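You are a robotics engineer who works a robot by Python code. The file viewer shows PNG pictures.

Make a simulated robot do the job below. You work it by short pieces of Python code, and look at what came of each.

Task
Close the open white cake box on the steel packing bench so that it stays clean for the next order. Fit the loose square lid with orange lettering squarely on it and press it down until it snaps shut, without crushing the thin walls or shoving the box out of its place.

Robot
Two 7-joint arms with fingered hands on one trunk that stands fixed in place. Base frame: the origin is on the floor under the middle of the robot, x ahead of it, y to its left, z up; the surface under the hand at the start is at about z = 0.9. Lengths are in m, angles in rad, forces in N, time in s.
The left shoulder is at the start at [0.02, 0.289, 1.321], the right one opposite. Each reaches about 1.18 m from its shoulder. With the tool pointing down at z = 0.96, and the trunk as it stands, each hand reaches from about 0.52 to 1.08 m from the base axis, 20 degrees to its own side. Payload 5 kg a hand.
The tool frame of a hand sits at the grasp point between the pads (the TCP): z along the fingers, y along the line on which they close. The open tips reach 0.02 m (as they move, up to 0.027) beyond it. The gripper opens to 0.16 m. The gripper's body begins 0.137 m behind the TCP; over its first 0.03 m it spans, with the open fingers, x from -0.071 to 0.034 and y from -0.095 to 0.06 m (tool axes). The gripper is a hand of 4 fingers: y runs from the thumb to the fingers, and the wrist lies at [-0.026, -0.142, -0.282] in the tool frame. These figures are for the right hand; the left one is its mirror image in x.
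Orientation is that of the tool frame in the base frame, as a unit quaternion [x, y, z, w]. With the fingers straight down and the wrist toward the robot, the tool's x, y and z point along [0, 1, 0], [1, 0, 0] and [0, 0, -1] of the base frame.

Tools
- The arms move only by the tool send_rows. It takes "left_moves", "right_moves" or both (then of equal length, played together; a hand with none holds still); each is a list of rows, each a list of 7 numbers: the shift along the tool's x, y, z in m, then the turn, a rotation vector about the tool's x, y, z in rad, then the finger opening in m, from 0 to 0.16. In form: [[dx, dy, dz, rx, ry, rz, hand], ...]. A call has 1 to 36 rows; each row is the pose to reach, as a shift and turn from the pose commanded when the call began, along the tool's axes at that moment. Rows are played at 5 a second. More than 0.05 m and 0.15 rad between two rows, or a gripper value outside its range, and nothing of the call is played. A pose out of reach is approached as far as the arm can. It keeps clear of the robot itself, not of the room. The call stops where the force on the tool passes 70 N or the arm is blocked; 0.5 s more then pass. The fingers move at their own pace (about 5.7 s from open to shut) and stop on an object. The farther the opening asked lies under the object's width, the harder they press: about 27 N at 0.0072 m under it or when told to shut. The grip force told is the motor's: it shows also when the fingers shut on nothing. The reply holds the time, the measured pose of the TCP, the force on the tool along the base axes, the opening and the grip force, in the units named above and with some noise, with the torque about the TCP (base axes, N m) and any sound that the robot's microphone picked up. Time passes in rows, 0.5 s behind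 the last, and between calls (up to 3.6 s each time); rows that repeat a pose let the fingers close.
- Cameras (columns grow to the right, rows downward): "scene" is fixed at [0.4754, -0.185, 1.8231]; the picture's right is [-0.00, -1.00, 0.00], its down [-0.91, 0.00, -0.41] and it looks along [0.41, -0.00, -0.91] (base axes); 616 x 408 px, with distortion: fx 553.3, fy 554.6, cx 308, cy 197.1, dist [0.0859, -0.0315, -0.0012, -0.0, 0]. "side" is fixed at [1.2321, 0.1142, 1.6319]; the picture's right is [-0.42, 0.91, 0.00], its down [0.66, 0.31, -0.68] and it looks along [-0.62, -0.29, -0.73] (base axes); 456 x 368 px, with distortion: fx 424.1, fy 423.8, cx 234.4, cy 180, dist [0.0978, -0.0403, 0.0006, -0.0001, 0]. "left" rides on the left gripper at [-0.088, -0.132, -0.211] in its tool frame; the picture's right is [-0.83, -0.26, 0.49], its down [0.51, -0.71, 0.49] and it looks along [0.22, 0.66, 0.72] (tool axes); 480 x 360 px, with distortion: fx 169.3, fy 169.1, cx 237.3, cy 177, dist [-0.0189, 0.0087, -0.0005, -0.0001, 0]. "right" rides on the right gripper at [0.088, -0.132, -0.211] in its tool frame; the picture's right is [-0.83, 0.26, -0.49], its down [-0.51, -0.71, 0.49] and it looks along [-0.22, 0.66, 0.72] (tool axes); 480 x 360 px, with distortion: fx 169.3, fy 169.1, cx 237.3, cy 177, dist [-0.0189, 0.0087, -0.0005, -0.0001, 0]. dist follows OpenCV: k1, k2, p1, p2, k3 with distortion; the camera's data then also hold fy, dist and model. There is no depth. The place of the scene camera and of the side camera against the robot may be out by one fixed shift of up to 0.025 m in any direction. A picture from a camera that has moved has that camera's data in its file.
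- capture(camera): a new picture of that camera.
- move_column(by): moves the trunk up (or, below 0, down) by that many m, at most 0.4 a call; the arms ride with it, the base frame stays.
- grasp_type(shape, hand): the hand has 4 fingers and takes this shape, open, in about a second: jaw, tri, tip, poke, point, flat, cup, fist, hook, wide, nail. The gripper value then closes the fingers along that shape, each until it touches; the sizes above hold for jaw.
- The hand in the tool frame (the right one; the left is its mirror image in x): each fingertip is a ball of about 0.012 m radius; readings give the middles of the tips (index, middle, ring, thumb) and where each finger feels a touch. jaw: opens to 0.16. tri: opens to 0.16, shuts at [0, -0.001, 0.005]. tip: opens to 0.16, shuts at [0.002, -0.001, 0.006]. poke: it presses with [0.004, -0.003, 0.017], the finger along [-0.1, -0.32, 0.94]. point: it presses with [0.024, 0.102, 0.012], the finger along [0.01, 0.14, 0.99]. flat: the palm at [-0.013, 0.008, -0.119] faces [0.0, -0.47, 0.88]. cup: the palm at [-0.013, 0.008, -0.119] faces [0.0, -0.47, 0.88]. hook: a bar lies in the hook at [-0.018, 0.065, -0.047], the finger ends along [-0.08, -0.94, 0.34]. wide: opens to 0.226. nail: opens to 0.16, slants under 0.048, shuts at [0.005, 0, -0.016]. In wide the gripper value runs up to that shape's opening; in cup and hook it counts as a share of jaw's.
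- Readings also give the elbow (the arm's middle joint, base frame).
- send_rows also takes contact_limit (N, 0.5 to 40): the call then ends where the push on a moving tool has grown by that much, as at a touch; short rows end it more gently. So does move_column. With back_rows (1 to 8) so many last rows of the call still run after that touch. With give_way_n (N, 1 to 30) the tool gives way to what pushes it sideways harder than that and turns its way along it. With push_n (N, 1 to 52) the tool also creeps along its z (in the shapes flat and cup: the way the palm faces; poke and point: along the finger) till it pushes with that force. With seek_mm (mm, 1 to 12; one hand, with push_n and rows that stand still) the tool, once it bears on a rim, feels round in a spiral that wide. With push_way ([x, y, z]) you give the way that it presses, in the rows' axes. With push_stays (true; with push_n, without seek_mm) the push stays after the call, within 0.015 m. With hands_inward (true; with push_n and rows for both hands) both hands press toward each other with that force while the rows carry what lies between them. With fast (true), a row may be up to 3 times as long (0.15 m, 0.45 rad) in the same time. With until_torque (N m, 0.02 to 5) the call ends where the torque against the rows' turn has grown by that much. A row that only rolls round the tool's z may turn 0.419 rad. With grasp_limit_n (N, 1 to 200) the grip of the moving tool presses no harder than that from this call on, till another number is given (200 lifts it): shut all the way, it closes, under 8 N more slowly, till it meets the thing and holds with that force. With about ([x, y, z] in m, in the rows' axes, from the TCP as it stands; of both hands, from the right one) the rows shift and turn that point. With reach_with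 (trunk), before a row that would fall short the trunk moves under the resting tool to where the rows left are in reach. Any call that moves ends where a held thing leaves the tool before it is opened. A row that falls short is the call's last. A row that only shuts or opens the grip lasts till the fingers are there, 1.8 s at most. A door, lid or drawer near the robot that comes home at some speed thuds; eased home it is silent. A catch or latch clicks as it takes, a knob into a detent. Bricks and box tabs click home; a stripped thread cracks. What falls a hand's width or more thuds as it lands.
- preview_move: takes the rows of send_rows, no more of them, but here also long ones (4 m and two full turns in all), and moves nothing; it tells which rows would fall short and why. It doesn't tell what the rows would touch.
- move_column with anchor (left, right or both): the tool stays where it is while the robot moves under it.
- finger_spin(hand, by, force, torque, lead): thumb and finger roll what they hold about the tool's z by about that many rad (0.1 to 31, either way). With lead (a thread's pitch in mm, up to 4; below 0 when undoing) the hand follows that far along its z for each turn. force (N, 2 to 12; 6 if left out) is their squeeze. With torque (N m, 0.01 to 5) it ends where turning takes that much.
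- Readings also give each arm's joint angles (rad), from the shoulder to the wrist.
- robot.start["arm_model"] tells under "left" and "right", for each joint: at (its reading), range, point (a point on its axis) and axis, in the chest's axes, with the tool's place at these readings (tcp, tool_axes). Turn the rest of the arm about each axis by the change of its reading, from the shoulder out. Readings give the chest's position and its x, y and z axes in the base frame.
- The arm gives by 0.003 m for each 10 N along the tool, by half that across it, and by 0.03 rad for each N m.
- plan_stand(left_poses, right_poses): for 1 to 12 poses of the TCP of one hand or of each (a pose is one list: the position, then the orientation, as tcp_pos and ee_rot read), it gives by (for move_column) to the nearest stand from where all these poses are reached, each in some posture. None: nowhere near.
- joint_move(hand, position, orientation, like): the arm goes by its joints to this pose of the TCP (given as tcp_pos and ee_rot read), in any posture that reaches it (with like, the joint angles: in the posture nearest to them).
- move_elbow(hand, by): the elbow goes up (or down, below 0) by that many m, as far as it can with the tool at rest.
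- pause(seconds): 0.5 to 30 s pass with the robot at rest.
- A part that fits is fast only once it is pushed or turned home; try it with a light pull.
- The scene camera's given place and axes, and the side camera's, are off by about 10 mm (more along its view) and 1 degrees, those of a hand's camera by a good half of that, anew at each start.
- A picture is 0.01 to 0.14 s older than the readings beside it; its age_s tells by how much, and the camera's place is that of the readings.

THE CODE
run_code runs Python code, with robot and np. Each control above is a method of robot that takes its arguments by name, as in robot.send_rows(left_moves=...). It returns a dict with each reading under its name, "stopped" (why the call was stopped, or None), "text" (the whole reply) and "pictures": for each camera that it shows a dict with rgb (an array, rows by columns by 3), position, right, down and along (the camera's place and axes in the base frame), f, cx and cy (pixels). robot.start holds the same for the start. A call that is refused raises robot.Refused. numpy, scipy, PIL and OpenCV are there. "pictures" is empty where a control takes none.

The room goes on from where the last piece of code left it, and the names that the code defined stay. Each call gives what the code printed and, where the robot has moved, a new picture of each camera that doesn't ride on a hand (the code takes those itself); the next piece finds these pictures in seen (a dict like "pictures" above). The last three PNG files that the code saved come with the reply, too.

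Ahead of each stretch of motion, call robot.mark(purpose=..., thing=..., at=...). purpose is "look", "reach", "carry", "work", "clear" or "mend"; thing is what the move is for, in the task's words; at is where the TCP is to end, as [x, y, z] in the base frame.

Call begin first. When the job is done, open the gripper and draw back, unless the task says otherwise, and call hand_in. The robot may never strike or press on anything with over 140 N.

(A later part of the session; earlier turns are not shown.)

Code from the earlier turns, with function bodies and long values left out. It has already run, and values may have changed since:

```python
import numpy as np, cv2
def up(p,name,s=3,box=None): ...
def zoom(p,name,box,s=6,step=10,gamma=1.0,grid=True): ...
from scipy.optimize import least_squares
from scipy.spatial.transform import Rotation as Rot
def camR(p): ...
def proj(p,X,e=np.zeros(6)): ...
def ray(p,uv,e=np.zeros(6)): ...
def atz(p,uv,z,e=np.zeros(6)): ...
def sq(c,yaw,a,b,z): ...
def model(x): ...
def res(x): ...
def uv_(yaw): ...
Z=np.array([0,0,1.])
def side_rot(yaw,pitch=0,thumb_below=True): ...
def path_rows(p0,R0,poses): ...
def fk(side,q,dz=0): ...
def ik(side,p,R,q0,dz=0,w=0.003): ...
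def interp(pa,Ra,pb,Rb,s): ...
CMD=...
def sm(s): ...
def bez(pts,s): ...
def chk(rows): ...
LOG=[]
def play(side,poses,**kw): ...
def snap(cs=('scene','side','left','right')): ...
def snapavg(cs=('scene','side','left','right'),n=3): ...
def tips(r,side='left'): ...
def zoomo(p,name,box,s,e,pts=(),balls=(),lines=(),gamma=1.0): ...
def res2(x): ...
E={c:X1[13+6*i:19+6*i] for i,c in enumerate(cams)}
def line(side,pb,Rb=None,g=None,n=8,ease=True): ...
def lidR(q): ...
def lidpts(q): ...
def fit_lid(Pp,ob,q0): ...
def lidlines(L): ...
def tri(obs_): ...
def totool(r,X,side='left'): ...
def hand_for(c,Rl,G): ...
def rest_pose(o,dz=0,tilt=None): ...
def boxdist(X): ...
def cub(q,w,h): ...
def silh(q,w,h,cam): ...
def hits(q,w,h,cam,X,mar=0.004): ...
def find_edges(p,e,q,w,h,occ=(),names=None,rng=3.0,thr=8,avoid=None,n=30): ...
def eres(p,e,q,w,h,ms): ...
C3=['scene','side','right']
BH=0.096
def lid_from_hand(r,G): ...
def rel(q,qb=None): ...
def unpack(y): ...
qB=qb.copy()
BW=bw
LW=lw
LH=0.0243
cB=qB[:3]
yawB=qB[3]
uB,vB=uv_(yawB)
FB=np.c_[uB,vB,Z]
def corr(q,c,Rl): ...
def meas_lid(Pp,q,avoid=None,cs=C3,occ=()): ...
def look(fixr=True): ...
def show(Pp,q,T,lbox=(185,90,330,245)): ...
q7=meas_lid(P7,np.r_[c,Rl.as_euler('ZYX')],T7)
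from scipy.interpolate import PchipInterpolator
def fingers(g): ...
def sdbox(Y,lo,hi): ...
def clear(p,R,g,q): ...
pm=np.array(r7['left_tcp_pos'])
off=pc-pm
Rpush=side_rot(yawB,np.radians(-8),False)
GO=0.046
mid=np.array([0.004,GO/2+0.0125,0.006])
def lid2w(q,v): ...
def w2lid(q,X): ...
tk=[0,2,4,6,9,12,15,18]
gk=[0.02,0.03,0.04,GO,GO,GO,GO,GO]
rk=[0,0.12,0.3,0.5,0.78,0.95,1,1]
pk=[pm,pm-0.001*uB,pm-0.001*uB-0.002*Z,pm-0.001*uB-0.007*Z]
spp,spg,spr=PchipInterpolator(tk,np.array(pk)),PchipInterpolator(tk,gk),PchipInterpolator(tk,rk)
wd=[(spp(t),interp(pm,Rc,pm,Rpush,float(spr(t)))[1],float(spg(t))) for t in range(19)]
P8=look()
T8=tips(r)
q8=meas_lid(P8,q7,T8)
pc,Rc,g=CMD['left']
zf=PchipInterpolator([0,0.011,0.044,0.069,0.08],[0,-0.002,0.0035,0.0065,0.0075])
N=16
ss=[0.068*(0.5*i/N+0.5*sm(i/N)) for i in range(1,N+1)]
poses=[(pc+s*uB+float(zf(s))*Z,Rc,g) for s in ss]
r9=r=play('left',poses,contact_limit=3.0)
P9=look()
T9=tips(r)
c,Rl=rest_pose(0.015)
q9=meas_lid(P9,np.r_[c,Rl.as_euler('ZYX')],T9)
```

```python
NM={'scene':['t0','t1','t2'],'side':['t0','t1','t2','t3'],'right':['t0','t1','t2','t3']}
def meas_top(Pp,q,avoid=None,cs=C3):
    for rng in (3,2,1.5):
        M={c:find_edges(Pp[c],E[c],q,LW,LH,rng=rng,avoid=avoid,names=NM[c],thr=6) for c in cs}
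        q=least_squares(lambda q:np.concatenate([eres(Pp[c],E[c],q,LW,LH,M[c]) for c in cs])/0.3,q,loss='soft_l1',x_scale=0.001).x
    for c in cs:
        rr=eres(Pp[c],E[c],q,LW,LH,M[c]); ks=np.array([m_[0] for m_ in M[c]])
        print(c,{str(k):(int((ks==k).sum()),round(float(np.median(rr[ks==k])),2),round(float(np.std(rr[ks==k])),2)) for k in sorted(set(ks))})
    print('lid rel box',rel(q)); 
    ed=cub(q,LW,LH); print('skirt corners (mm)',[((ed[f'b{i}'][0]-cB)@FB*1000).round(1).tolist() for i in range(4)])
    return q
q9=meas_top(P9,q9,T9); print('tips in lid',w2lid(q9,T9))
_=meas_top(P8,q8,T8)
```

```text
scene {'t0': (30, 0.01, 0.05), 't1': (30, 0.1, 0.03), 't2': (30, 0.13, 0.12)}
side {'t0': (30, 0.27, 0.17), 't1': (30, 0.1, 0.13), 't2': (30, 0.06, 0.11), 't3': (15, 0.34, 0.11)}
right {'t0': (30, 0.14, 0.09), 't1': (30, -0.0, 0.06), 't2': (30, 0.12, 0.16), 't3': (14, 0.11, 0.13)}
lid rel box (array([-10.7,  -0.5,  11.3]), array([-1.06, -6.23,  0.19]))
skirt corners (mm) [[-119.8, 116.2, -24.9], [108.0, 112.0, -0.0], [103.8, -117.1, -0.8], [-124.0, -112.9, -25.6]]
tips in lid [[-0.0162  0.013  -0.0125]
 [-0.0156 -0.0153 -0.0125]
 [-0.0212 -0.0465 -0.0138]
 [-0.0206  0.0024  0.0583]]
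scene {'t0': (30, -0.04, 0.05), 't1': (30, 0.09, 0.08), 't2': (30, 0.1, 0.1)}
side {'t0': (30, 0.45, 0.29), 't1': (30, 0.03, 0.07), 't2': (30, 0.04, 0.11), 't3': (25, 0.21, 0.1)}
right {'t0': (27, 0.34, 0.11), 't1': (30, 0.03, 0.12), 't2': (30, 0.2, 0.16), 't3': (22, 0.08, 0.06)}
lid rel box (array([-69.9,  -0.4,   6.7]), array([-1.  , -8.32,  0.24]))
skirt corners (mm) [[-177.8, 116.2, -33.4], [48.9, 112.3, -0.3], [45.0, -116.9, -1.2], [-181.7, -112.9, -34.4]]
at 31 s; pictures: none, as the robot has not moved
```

```python
pc,Rc,g=CMD['left']
tgt=pc+0.0095*uB-0.0015*vB
robot.mark(purpose='work',thing='lid with orange lettering',at=[float(a) for a in tgt])
r10=r=play('left',line('left',tgt,n=4,ease=False),contact_limit=3.0)
P10=look(); T10=tips(r)
q0=np.r_[cB+0.004*Z,yawB,0,0]
q10=meas_top(P10,q0,T10); q10=meas_top(P10,q10,T10); show(P10,q10,T10,(185,120,345,275))
```

```text
time: 32.4
left_tcp_pos: [0.7484, -0.0892, 1.0144]
left_ee_rot: [0.197, -0.625, 0.719, -0.23]
left_force: [-0.9, 0.9, 0.1]
left_ft_torque: [-0.02, -0.04, 0.0]
left_grip_width: 0.0471
left_grip_force: 0.0
left_shape: jaw
left_fingertips: [[-0.01, 0.0341, 0.0056], [0.0181, 0.0349, 0.0061], [0.0492, 0.0359, 0.0], [0.0003, -0.036, 0.0037]]
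left_touch: [[-0.0175, 0.0348, 0.0209], -, -, -]
left_joint angles: [1.841, 0.346, 0.719, 1.826, 2.597, -0.41, -0.703]
left_elbow: [0.4413, 0.4195, 1.4081]
right_tcp_pos: [0.6616, -0.4711, 1.2042]
right_ee_rot: [0.708, 0.707, 0.0, -0.002]
right_force: [-0.5, 0.1, -0.1]
right_ft_torque: [-0.01, -0.01, -0.01]
right_grip_width: 0.1593
right_grip_force: 0.0
right_shape: jaw
right_fingertips: [[0.0112, 0.0906, 0.0047], [-0.0196, 0.0921, 0.0056], [-0.0477, 0.0932, 0.0001], [0.0001, -0.0929, 0.0031]]
right_joint angles: [2.882, 0.374, -0.199, 1.897, -0.225, -0.288, -0.201]
right_elbow: [0.161, -0.4583, 1.7149]
left joints allow a turn about the tool's z of: [0.349, -2.618]
trunk travel left (down, up): [-0.322, 0.368]
chest position: [0.0094, -0.0033, 1.3194]
chest axes: [[1.0, 0.0001, -0.0074], [-0.0001, 1.0, 0.0019], [0.0074, -0.0019, 1.0]]
cmd [ 0.7517 -0.0896  1.0147] [-0.1985  0.6253 -0.7193  0.2283]
scene {'t0': (30, 0.01, 0.06), 't1': (30, 0.12, 0.03), 't2': (30, 0.1, 0.08)}
side {'t0': (30, 0.29, 0.15), 't1': (30, 0.03, 0.09), 't2': (30, 0.05, 0.11), 't3': (17, 0.32, 0.24)}
right {'t0': (30, 0.14, 0.05), 't1': (30, 0.07, 0.09), 't2': (30, 0.23, 0.14), 't3': (16, 0.13, 0.1)}
lid rel box (array([ 0.8, -0.3,  2.5]), array([-0.21, -0.48,  0.04]))
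skirt corners (mm) [[-113.2, 114.8, -22.7], [116.0, 113.9, -20.8], [115.1, -115.3, -20.9], [-114.1, -114.4, -22.9]]
scene {'t0': (30, 0.01, 0.06), 't1': (30, 0.12, 0.03), 't2': (30, 0.1, 0.08)}
side {'t0': (30, 0.29, 0.15), 't1': (30, 0.03, 0.09), 't2': (30, 0.05, 0.11), 't3': (17, 0.32, 0.24)}
right {'t0': (30, 0.14, 0.05), 't1': (30, 0.07, 0.09), 't2': (30, 0.23, 0.14), 't3': (16, 0.13, 0.1)}
lid rel box (array([ 0.8, -0.3,  2.5]), array([-0.21, -0.48,  0.04]))
skirt corners (mm) [[-113.2, 114.8, -22.7], [116.0, 113.9, -20.8], [115.1, -115.3, -20.9], [-114.1, -114.4, -22.9]]
at 32 s; pictures: scene, side, a.png, b.png, l.png
```

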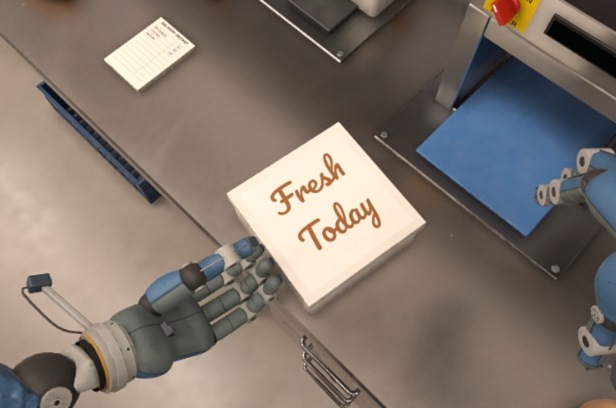

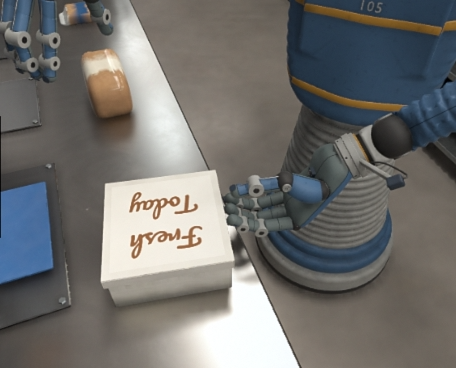

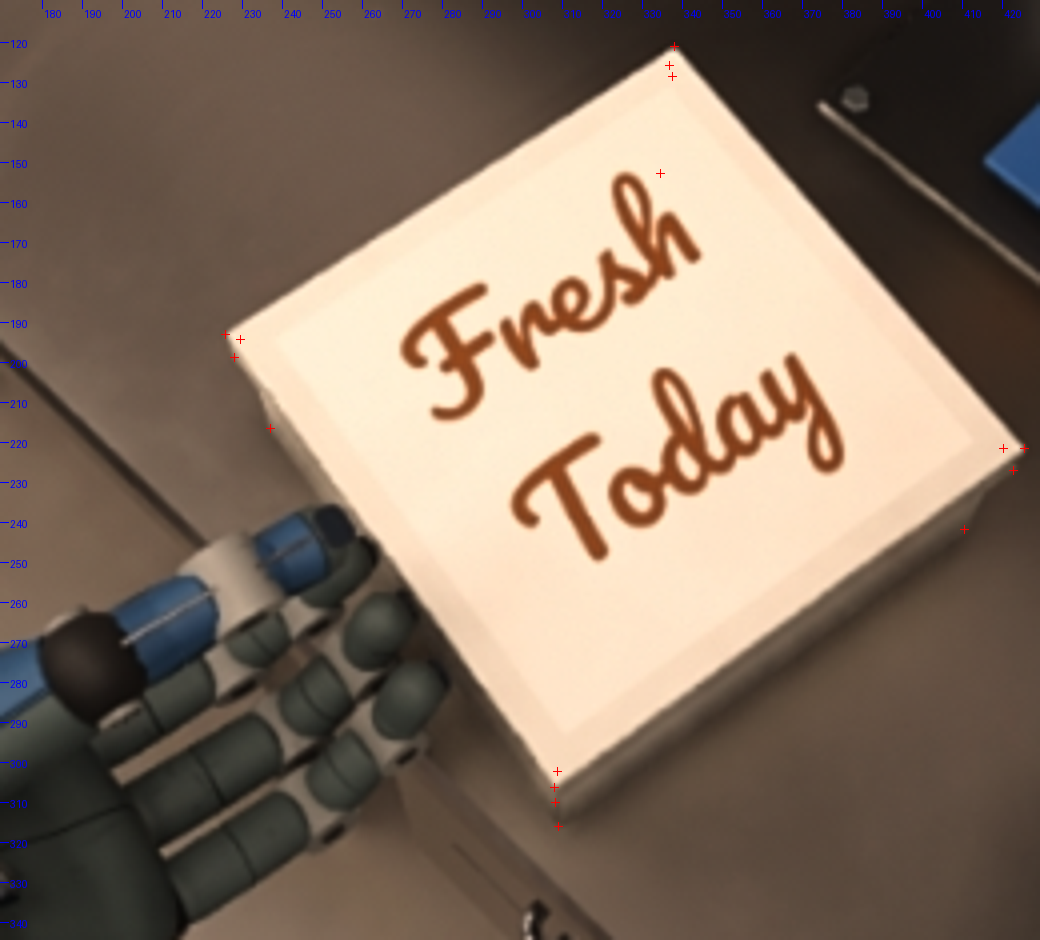

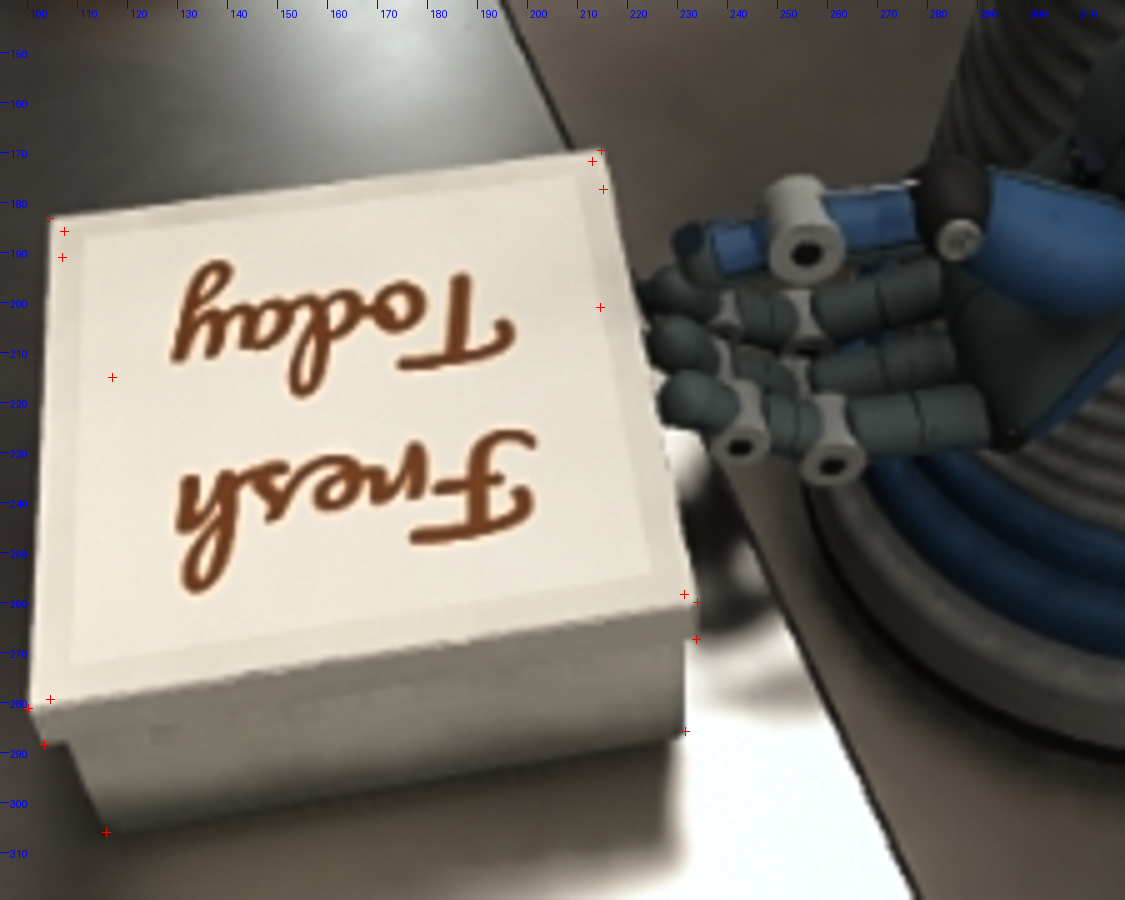

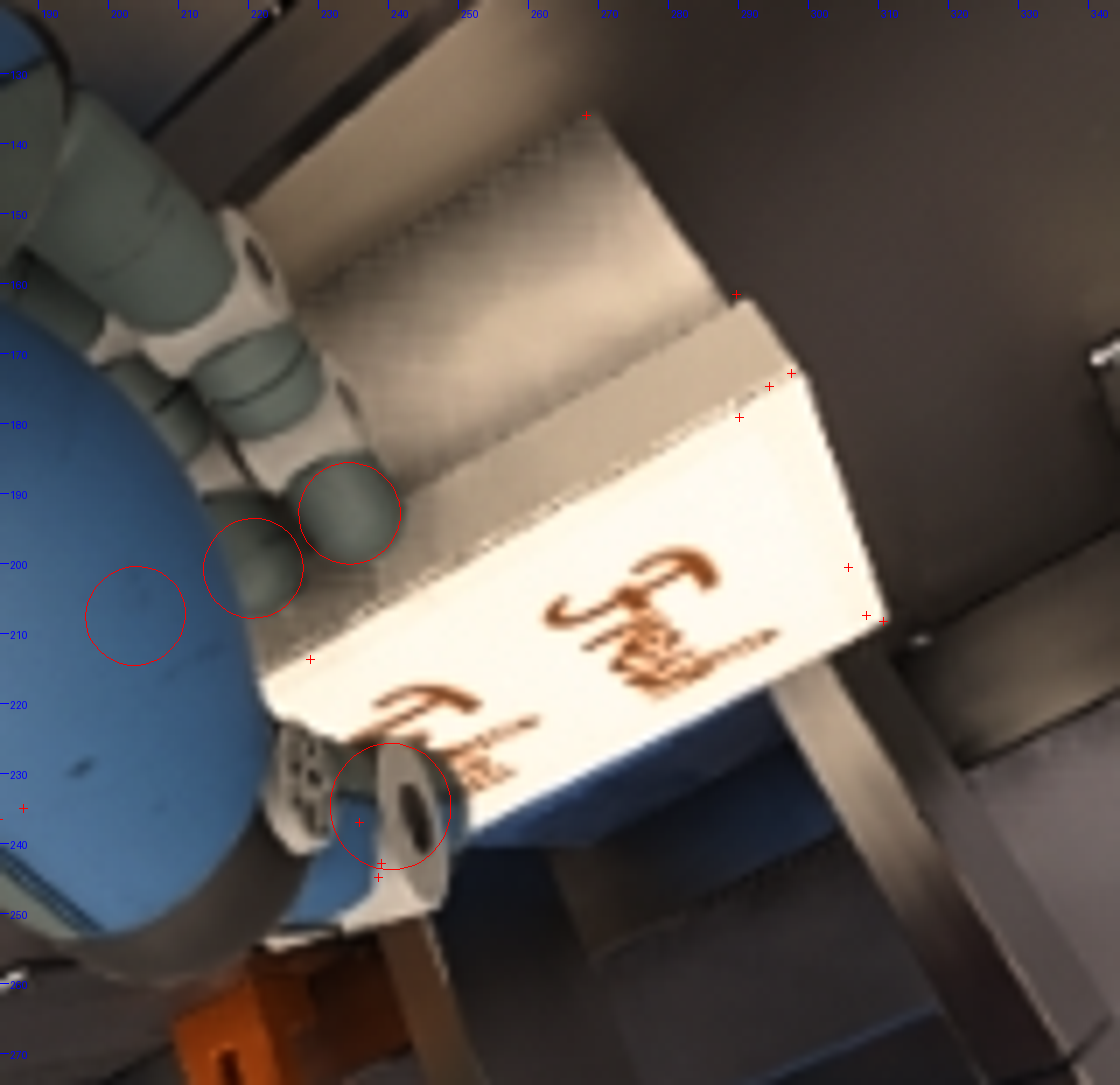

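```python
def play2(pl,pr,**kw):
    r=robot.send_rows(left_moves=path_rows(*CMD['left'][:2],pl),right_moves=path_rows(*CMD['right'][:2],pr),**kw)
    for side,ps in(('left',pl),('right',pr)):
        CMD[side]=[np.array(r[side+'_tcp_pos']),Rot.from_quat(r[side+'_ee_rot']),ps[-1][2]] if r['stopped'] else [np.array(ps[-1][0]),ps[-1][1],ps[-1][2]]
    LOG.append(r); print(r['text']); return r
N=16
pl=line('left',CMD['left'][0]-0.13*uB+0.03*vB,n=12); pl+=[pl[-1]]*(N-12)
pa,Ra,_=CMD['right']; tg=np.r_[q10[0]+0.001,q10[1]+0.001,1.034]
pr=[(bez([pa,pa+(tg-pa)*[.5,.5,0],tg+0.08*Z,tg],sm(i/N)),Ra,0.16-0.08*min(1,i/15)) for i in range(1,N+1)]
print(chk(path_rows(pa,Ra,pr)))
robot.mark(purpose='reach',thing='lid with orange lettering',at=[float(a) for a in tg])
r11=r=play2(pl,pr)
P11=look(False); T11=tips(r,'right'); print(T11)
q11=meas_top(P11,q10,T11,cs=['scene','side']); up(P11['left'],'l.png',2); up(P11['right'],'r.png',2)
```

```text
(np.float64(0.03962665705201044), 0.0)
time: 37.1
left_tcp_pos: [0.7003, 0.035, 1.0151]
left_ee_rot: [0.197, -0.625, 0.72, -0.229]
left_force: [0.3, -0.2, 0.3]
left_ft_torque: [0.02, 0.02, 0.01]
left_grip_width: 0.0471
left_grip_force: 0.2
left_shape: jaw
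left_fingertips: [[-0.01, 0.0347, 0.0067], [0.0181, 0.0349, 0.0061], [0.0492, 0.0359, 0.0], [0.0003, -0.036, 0.0037]]
left_joint angles: [1.883, 0.639, 0.649, 2.021, 2.414, -0.379, -0.731]
left_elbow: [0.3813, 0.5407, 1.4089]
right_tcp_pos: [0.8273, -0.203, 1.0344]
right_ee_rot: [0.708, 0.707, 0.0, -0.001]
right_force: [0.4, 0.2, 0.1]
right_ft_torque: [0.02, -0.02, -0.01]
right_grip_width: 0.0792
right_grip_force: 0.1
right_shape: jaw
right_fingertips: [[0.0098, 0.0516, 0.0062], [-0.0185, 0.0525, 0.0067], [-0.0485, 0.0539, 0.0007], [0.0, -0.0532, 0.0054]]
right_joint angles: [2.328, -0.108, 0.014, 1.574, -0.007, -0.101, 0.117]
right_elbow: [0.366, -0.2407, 1.6027]
left joints allow a turn about the tool's z of: [2.967, -2.443]
right joints allow a turn about the tool's z of: [0.349, -1.745]
trunk travel left (down, up): [-0.322, 0.368]
chest position: [0.0111, 0.0012, 1.3194]
chest axes: [[1.0, 0.0, -0.0083], [0.0, 1.0, -0.0009], [0.0083, 0.0009, 1.0]]
[[ 0.8789 -0.1933  1.0281]
 [ 0.8798 -0.2216  1.0276]
 [ 0.8811 -0.2516  1.0336]
 [ 0.7741 -0.2029  1.0291]]
scene {'t0': (20, 0.04, 0.06), 't1': (18, 0.08, 0.72), 't2': (5, 0.55, 0.25)}
side {'t0': (30, 0.02, 0.18), 't1': (19, 0.16, 0.39), 't2': (16, 0.05, 0.8), 't3': (14, 0.15, 0.29)}
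lid rel box (array([1.2, 0.1, 2.4]), array([-0.35, -0.22, -0.47]))
skirt corners (mm) [[-112.6, 115.2, -23.3], [116.6, 113.8, -22.4], [115.2, -115.3, -20.5], [-114.0, -113.9, -21.4]]
at 37 s; pictures: scene, side, l.png, r.png
```

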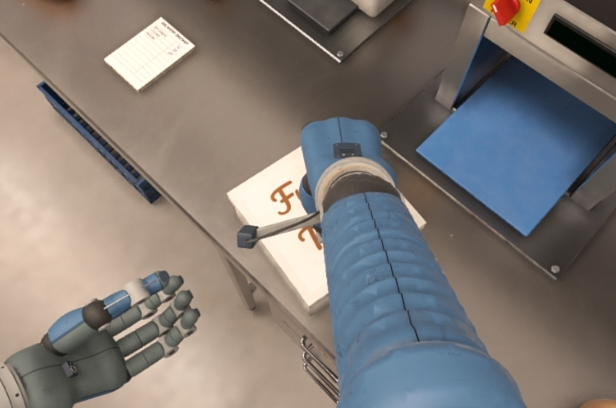

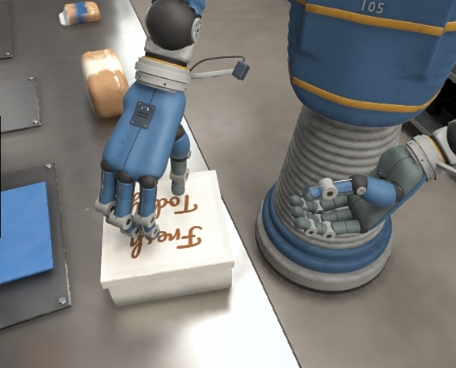

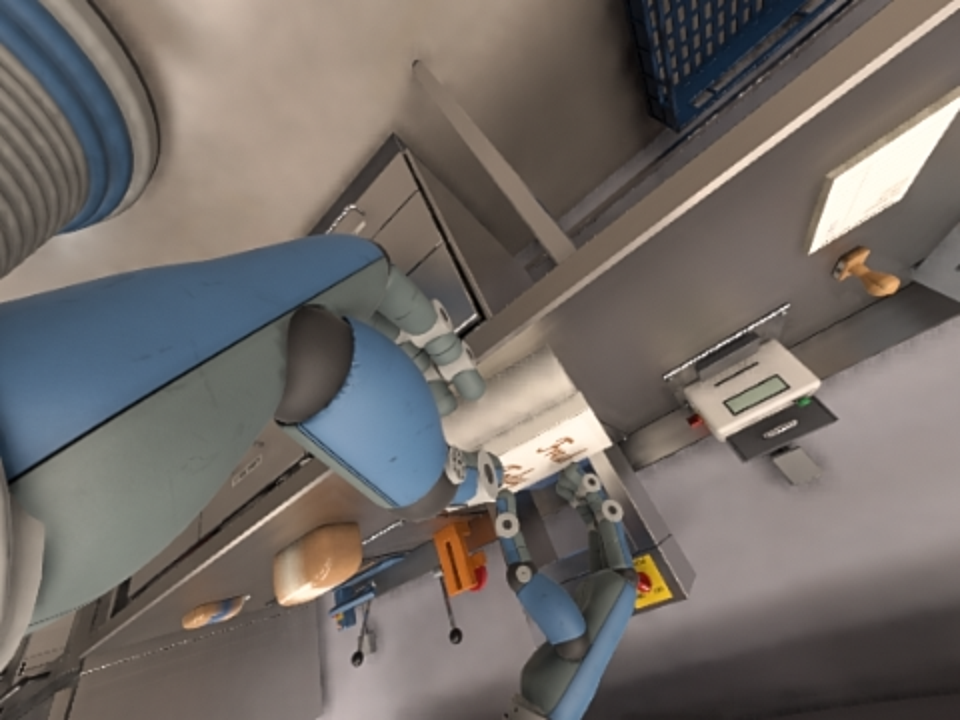

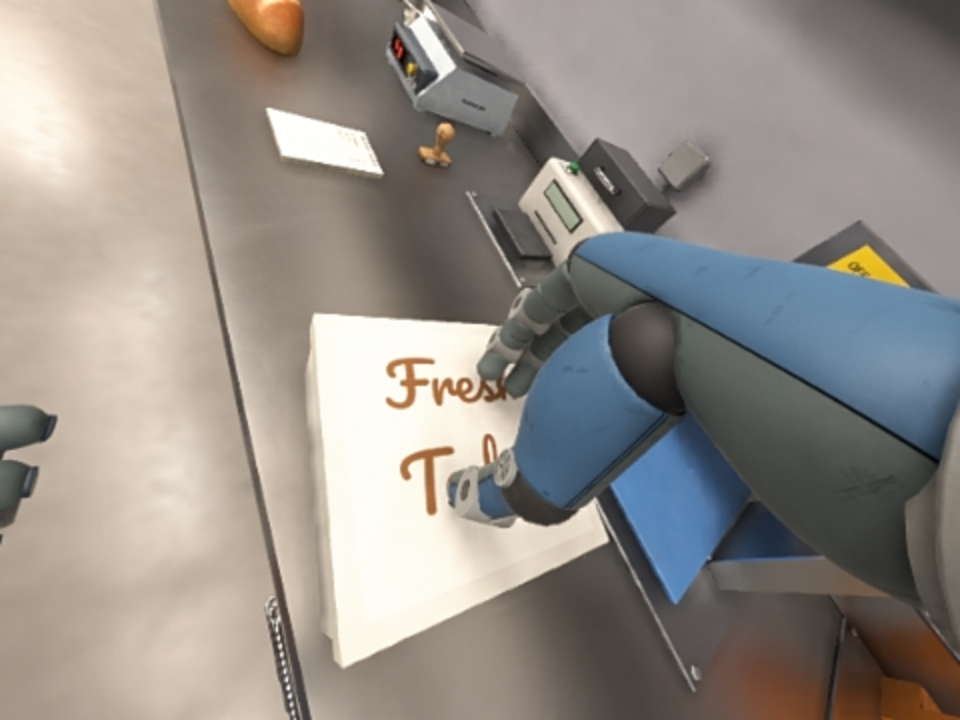

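```python
def brief(r,side='right'):
    for l in r['text'].split('\n'):
        if not any(l.startswith(k) for k in('left' if side=='right' else 'right','chest','trunk',side+'_joint',side+'_elbow',side+'_shape',side+' joints')): print(l)
    print('--')
p,R,g=CMD['right']
robot.mark(purpose='work',thing='lid with orange lettering',at=[float(p[0]),float(p[1]),1.018])
r=robot.send_rows(right_moves=[[0,0,d,0,0,0,g] for d in (0.004,0.008,0.0105,0.012,0.013)],contact_limit=3.0); LOG.append(r); brief(r)
heard=lambda r:any(w in r['text'].lower() for w in('click','snap','sound','crack','heard'))
if not heard(r):
  for Fn in (8,13,18):
    r=robot.send_rows(right_moves=[[0,0,0,0,0,0,g]]*5,push_n=Fn,push_stays=True); LOG.append(r); brief(r)
    if heard(r) or r['stopped']: break
```

```text
time: 38.6
right_tcp_pos: [0.8258, -0.2032, 1.023]
right_ee_rot: [0.708, 0.707, 0.0, -0.001]
right_force: [1.0, 0.7, 0.3]
right_ft_torque: [0.03, 0.0, 0.01]
right_grip_width: 0.0792
right_grip_force: 0.1
right_fingertips: [[0.0098, 0.0516, 0.0062], [-0.0185, 0.0525, 0.0067], [-0.0485, 0.0539, 0.0007], [0.0, -0.0532, 0.0054]]
--
time: 40.0
right_tcp_pos: [0.827, -0.2037, 1.0197]
right_ee_rot: [0.708, 0.707, 0.001, 0.0]
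right_force: [-1.9, -0.1, 8.0]
right_mean force: [-0.8, -0.15, 5.43]
right_still pressing with: 8
right_ft_torque: [0.1, -0.01, -0.06]
right_grip_width: 0.08
right_grip_force: 0.1
right_fingertips: [[0.0114, 0.0515, 0.0058], [-0.0199, 0.0534, 0.0059], [-0.0485, 0.0539, 0.0007], [0.0, -0.0532, 0.0054]]
right_touch: [[0.0173, 0.0542, 0.0209], [-0.0127, 0.0498, 0.0209], -, [0.0068, -0.0611, 0.0201]]
heard: snap
--
at 40 s; pictures: scene, side
```

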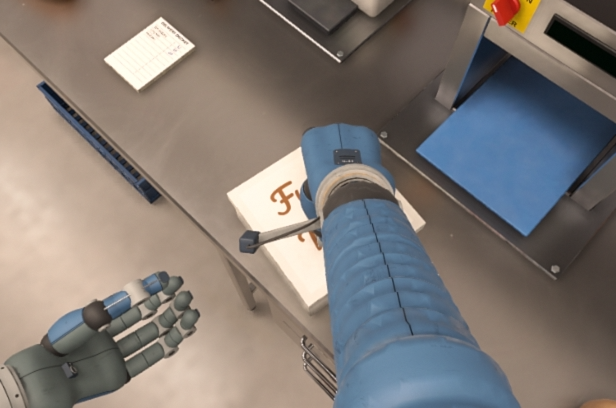

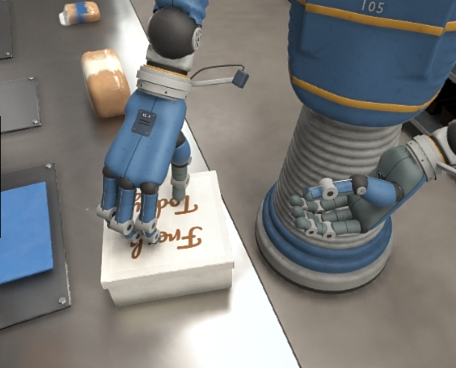

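```python
r12=LOG[-1]
P12=look(False); T12=tips(r12,'right')
# use only stretches of the edges that the arm does not hide
def shift(Pa,Pb,c,k,lo,hi):
    o=[]
    for Pp in (Pa,Pb):
        ms=[m_ for m_ in find_edges(Pp[c],E[c],q10,LW,LH,names=[k],rng=2,thr=6) if lo<=m_[1]<=hi]
        o.append(np.median(eres(Pp[c],E[c],q10,LW,LH,ms)))
    s=np.median(eres(Pb[c],E[c],q10+[0,0,.001,0,0,0],LW,LH,ms))-o[1]
    print(c,k,(lo,hi),'px',round(o[0]-o[1],2),' px per mm up',round(s,2))
for a in [('side','t0',0,.3),('side','t0',.7,1),('side','t1',0,.3),('side','t2',.8,1),('side','t3',0,.3),('side','t3',.7,1),('scene','t0',0,.3),('scene','t0',.35,.6)]: shift(P10,P12,*a)
zoom(P12['side'],'b.png',(85,140,270,320),5,gamma=1.5,grid=False); zoom(P12['left'],'l.png',(210,160,330,270),8,gamma=1.5,grid=False)
```

```text
side t0 (0, 0.3) px -0.82  px per mm up 0.31
side t0 (0.7, 1) px -0.81  px per mm up 0.32
side t1 (0, 0.3) px 0.05  px per mm up -0.14
side t2 (0.8, 1) px 0.51  px per mm up -0.33
side t3 (0, 0.3) px 0.02  px per mm up -0.05
side t3 (0.7, 1) px 0.52  px per mm up -0.06
scene t0 (0, 0.3) px 0.14  px per mm up -0.26
scene t0 (0.35, 0.6) px 0.24  px per mm up -0.26
at 40 s; pictures: b.png, l.png
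```

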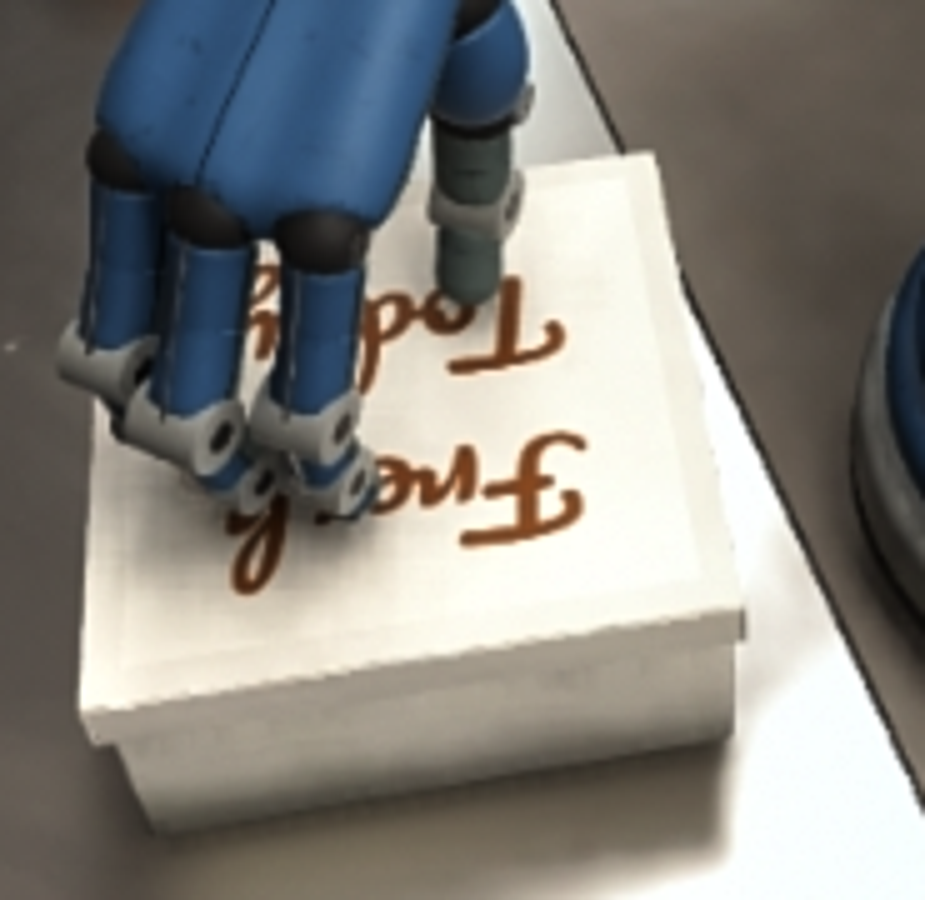

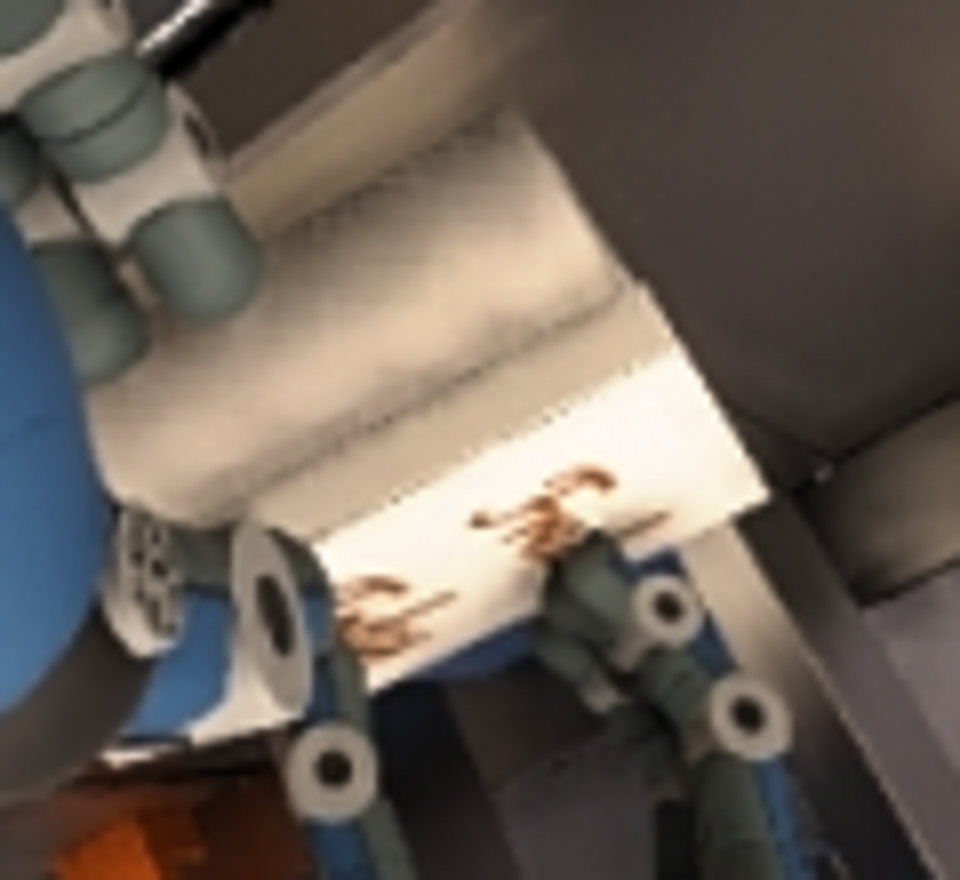

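```python
pa=np.array(r12['right_tcp_pos'])-0.002*Z; Ra=CMD['right'][1]; CMD['right'][0]=pa
tg=np.array([0.70,-0.41,1.17]); N=15
pr=[(bez([pa,pa+0.09*Z,tg+(pa-tg)*[.4,.4,0],tg],sm(i/N)),Ra,0.08+0.07*np.clip((i-2)/13,0,1)) for i in range(1,N+1)]
robot.mark(purpose='clear',thing='closed cake box',at=[float(a) for a in tg])
r13=r=play('right',pr)
P13=look(False)
q13=meas_top(P13,q10,None,cs=['scene','side']); _=meas_top(P10,q10,T10,cs=['scene','side'])
for c in('scene','side'):
    ms=find_edges(P13[c],E[c],qB,BW,BH,occ=[(q13,LW,LH)],names=[k for k in silh(qB,BW,BH,P13[c]['position']) if k[0]=='v'])
    print(c,'box edge shift px',eres(P13[c],E[c],qB,BW,BH,ms).round(1))
zoom(P13['scene'],'a.png',(190,100,460,340),4,gamma=1.3,grid=False); zoom(P13['side'],'b.png',(85,140,270,320),5,gamma=1.3,grid=False); up(P13['right'],'r.png',2)
```

```text
time: 44.0
left_tcp_pos: [0.6979, 0.0343, 1.014]
left_ee_rot: [0.197, -0.626, 0.719, -0.229]
left_force: [-0.2, -0.1, 0.2]
left_ft_torque: [-0.02, 0.01, 0.02]
left_grip_width: 0.0471
left_grip_force: 0.2
left_shape: jaw
left_fingertips: [[-0.01, 0.0347, 0.0067], [0.0181, 0.0349, 0.0061], [0.0492, 0.0359, 0.0], [0.0003, -0.036, 0.0037]]
left_joint angles: [1.88, 0.639, 0.651, 2.019, 2.412, -0.377, -0.73]
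left_elbow: [0.3846, 0.5406, 1.4101]
right_tcp_pos: [0.6999, -0.4117, 1.1697]
right_ee_rot: [0.707, 0.707, 0.0, -0.001]
right_force: [-0.5, -0.3, 0.1]
right_ft_torque: [0.05, -0.03, 0.0]
right_grip_width: 0.1483
right_grip_force: 0.0
right_shape: jaw
right_fingertips: [[0.0111, 0.0885, 0.0058], [-0.0198, 0.087, 0.0057], [-0.0483, 0.0879, 0.0014], [0.0003, -0.0897, 0.0044]]
right_joint angles: [2.749, 0.281, -0.119, 1.876, -0.176, -0.202, -0.129]
right_elbow: [0.2152, -0.4181, 1.7061]
right joints allow a turn about the tool's z of: [0.873, -2.443]
trunk travel left (down, up): [-0.322, 0.368]
chest position: [0.0102, -0.0004, 1.3201]
chest axes: [[1.0, 0.0, -0.0073], [0.0001, 1.0, 0.0006], [0.0073, -0.0006, 1.0]]
cmd [ 0.7  -0.41  1.17] [ 0.7076  0.7066  0.     -0.002 ]
scene {'t0': (30, 0.09, 0.06), 't1': (30, 0.1, 0.02), 't2': (30, 0.18, 0.08)}
side {'t0': (30, 0.15, 0.21), 't1': (30, 0.03, 0.08), 't2': (30, -0.0, 0.1), 't3': (29, 0.21, 0.19)}
lid rel box (array([ 0.9, -0.1,  1.2]), array([-0.39, -0.4 , -0.12]))
skirt corners (mm) [[-112.8, 115.2, -24.1], [116.4, 113.7, -22.5], [114.9, -115.5, -22.1], [-114.3, -113.9, -23.7]]
scene {'t0': (30, 0.07, 0.05), 't1': (30, 0.1, 0.02), 't2': (30, 0.16, 0.08)}
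side {'t0': (30, 0.14, 0.15), 't1': (30, 0.01, 0.1), 't2': (30, -0.0, 0.11), 't3': (17, 0.37, 0.23)}
lid rel box (array([ 0.8, -0.2,  2.4]), array([-0.23, -0.47, -0.1 ]))
skirt corners (mm) [[-113.1, 114.8, -23.1], [116.1, 113.9, -21.2], [115.1, -115.3, -20.7], [-114.0, -114.4, -22.6]]
scene box edge shift px []
side box edge shift px [-0.6 -0.5 -0.6 -0.6 -0.6 -0.6 -0.6 -0.6 -0.6 -0.7 -0.7 -0.7 -0.7 -0.6 -0.5]
at 44 s; pictures: scene, side, a.png, b.png, r.png
```

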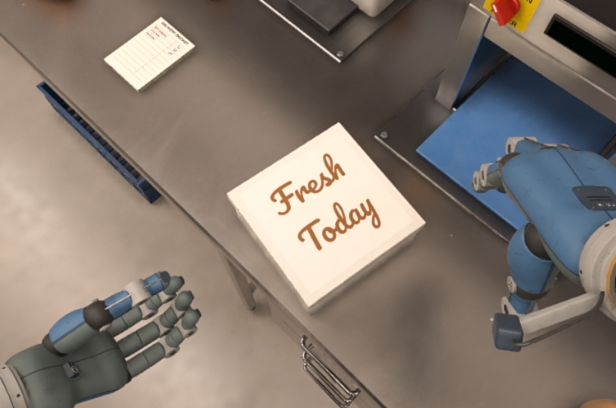

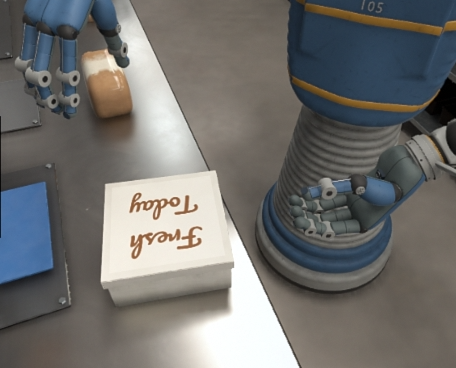

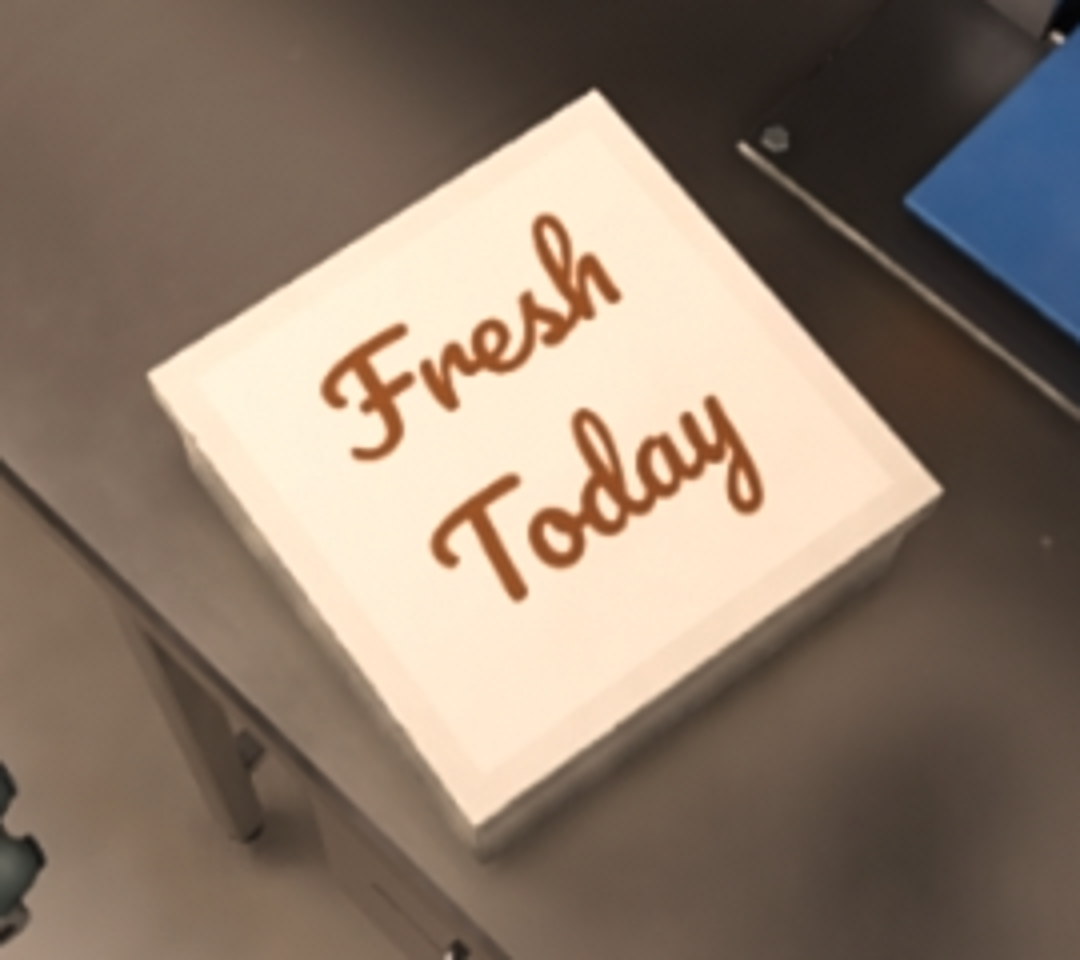

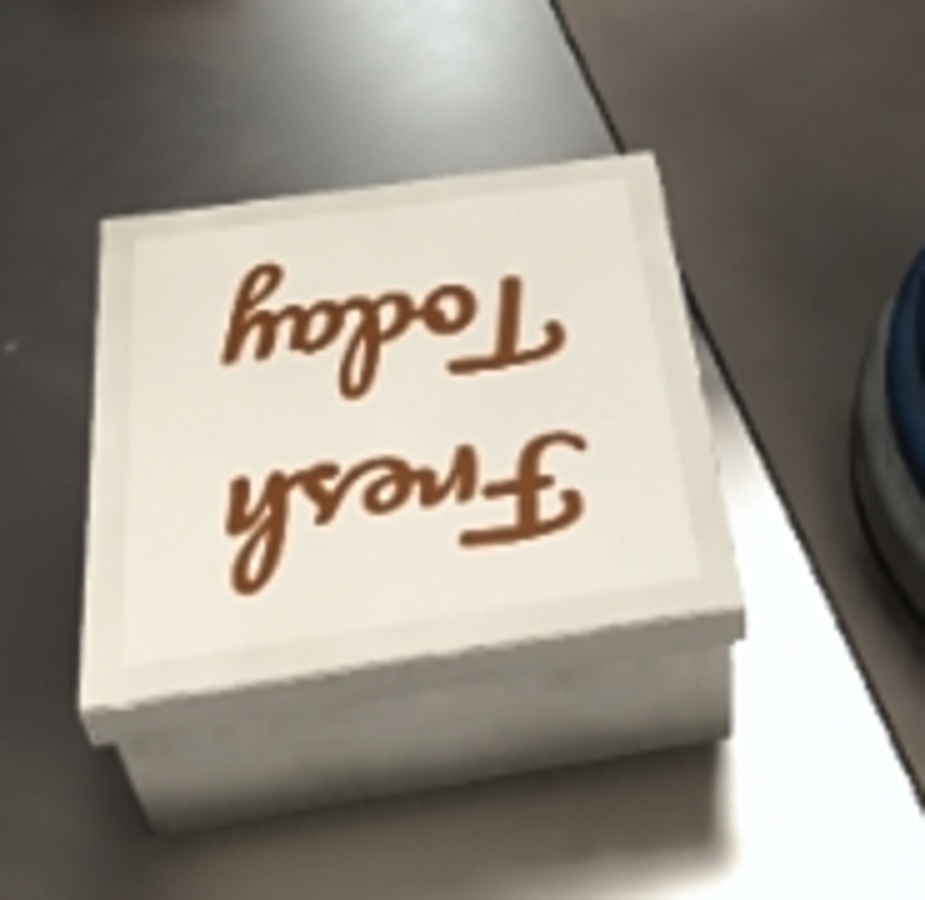

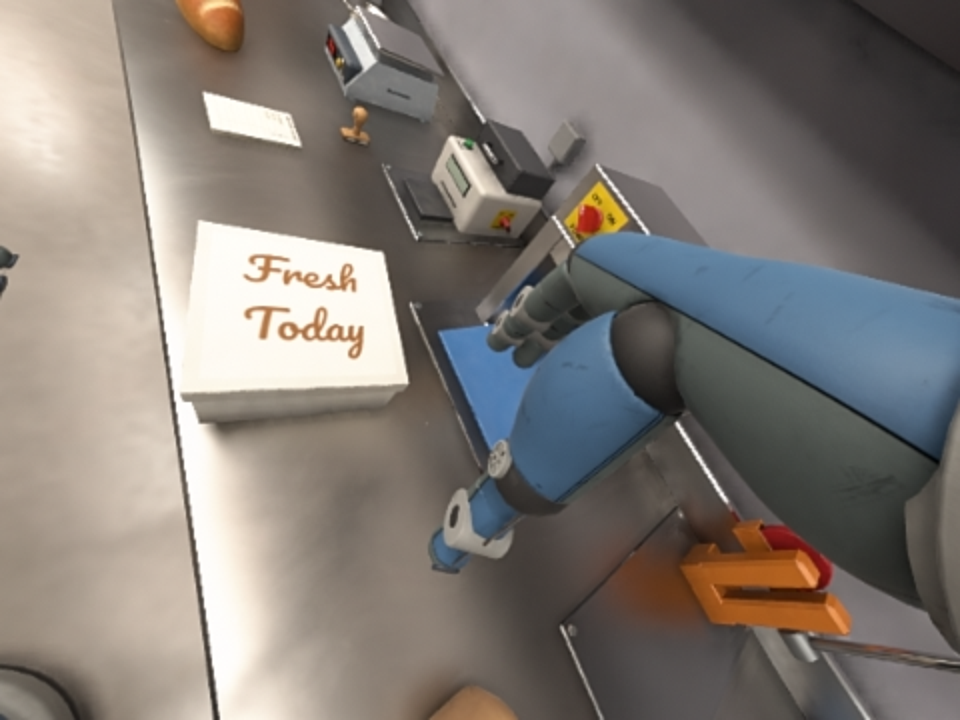

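Request:
hand_in()

```text
Handed in.
```

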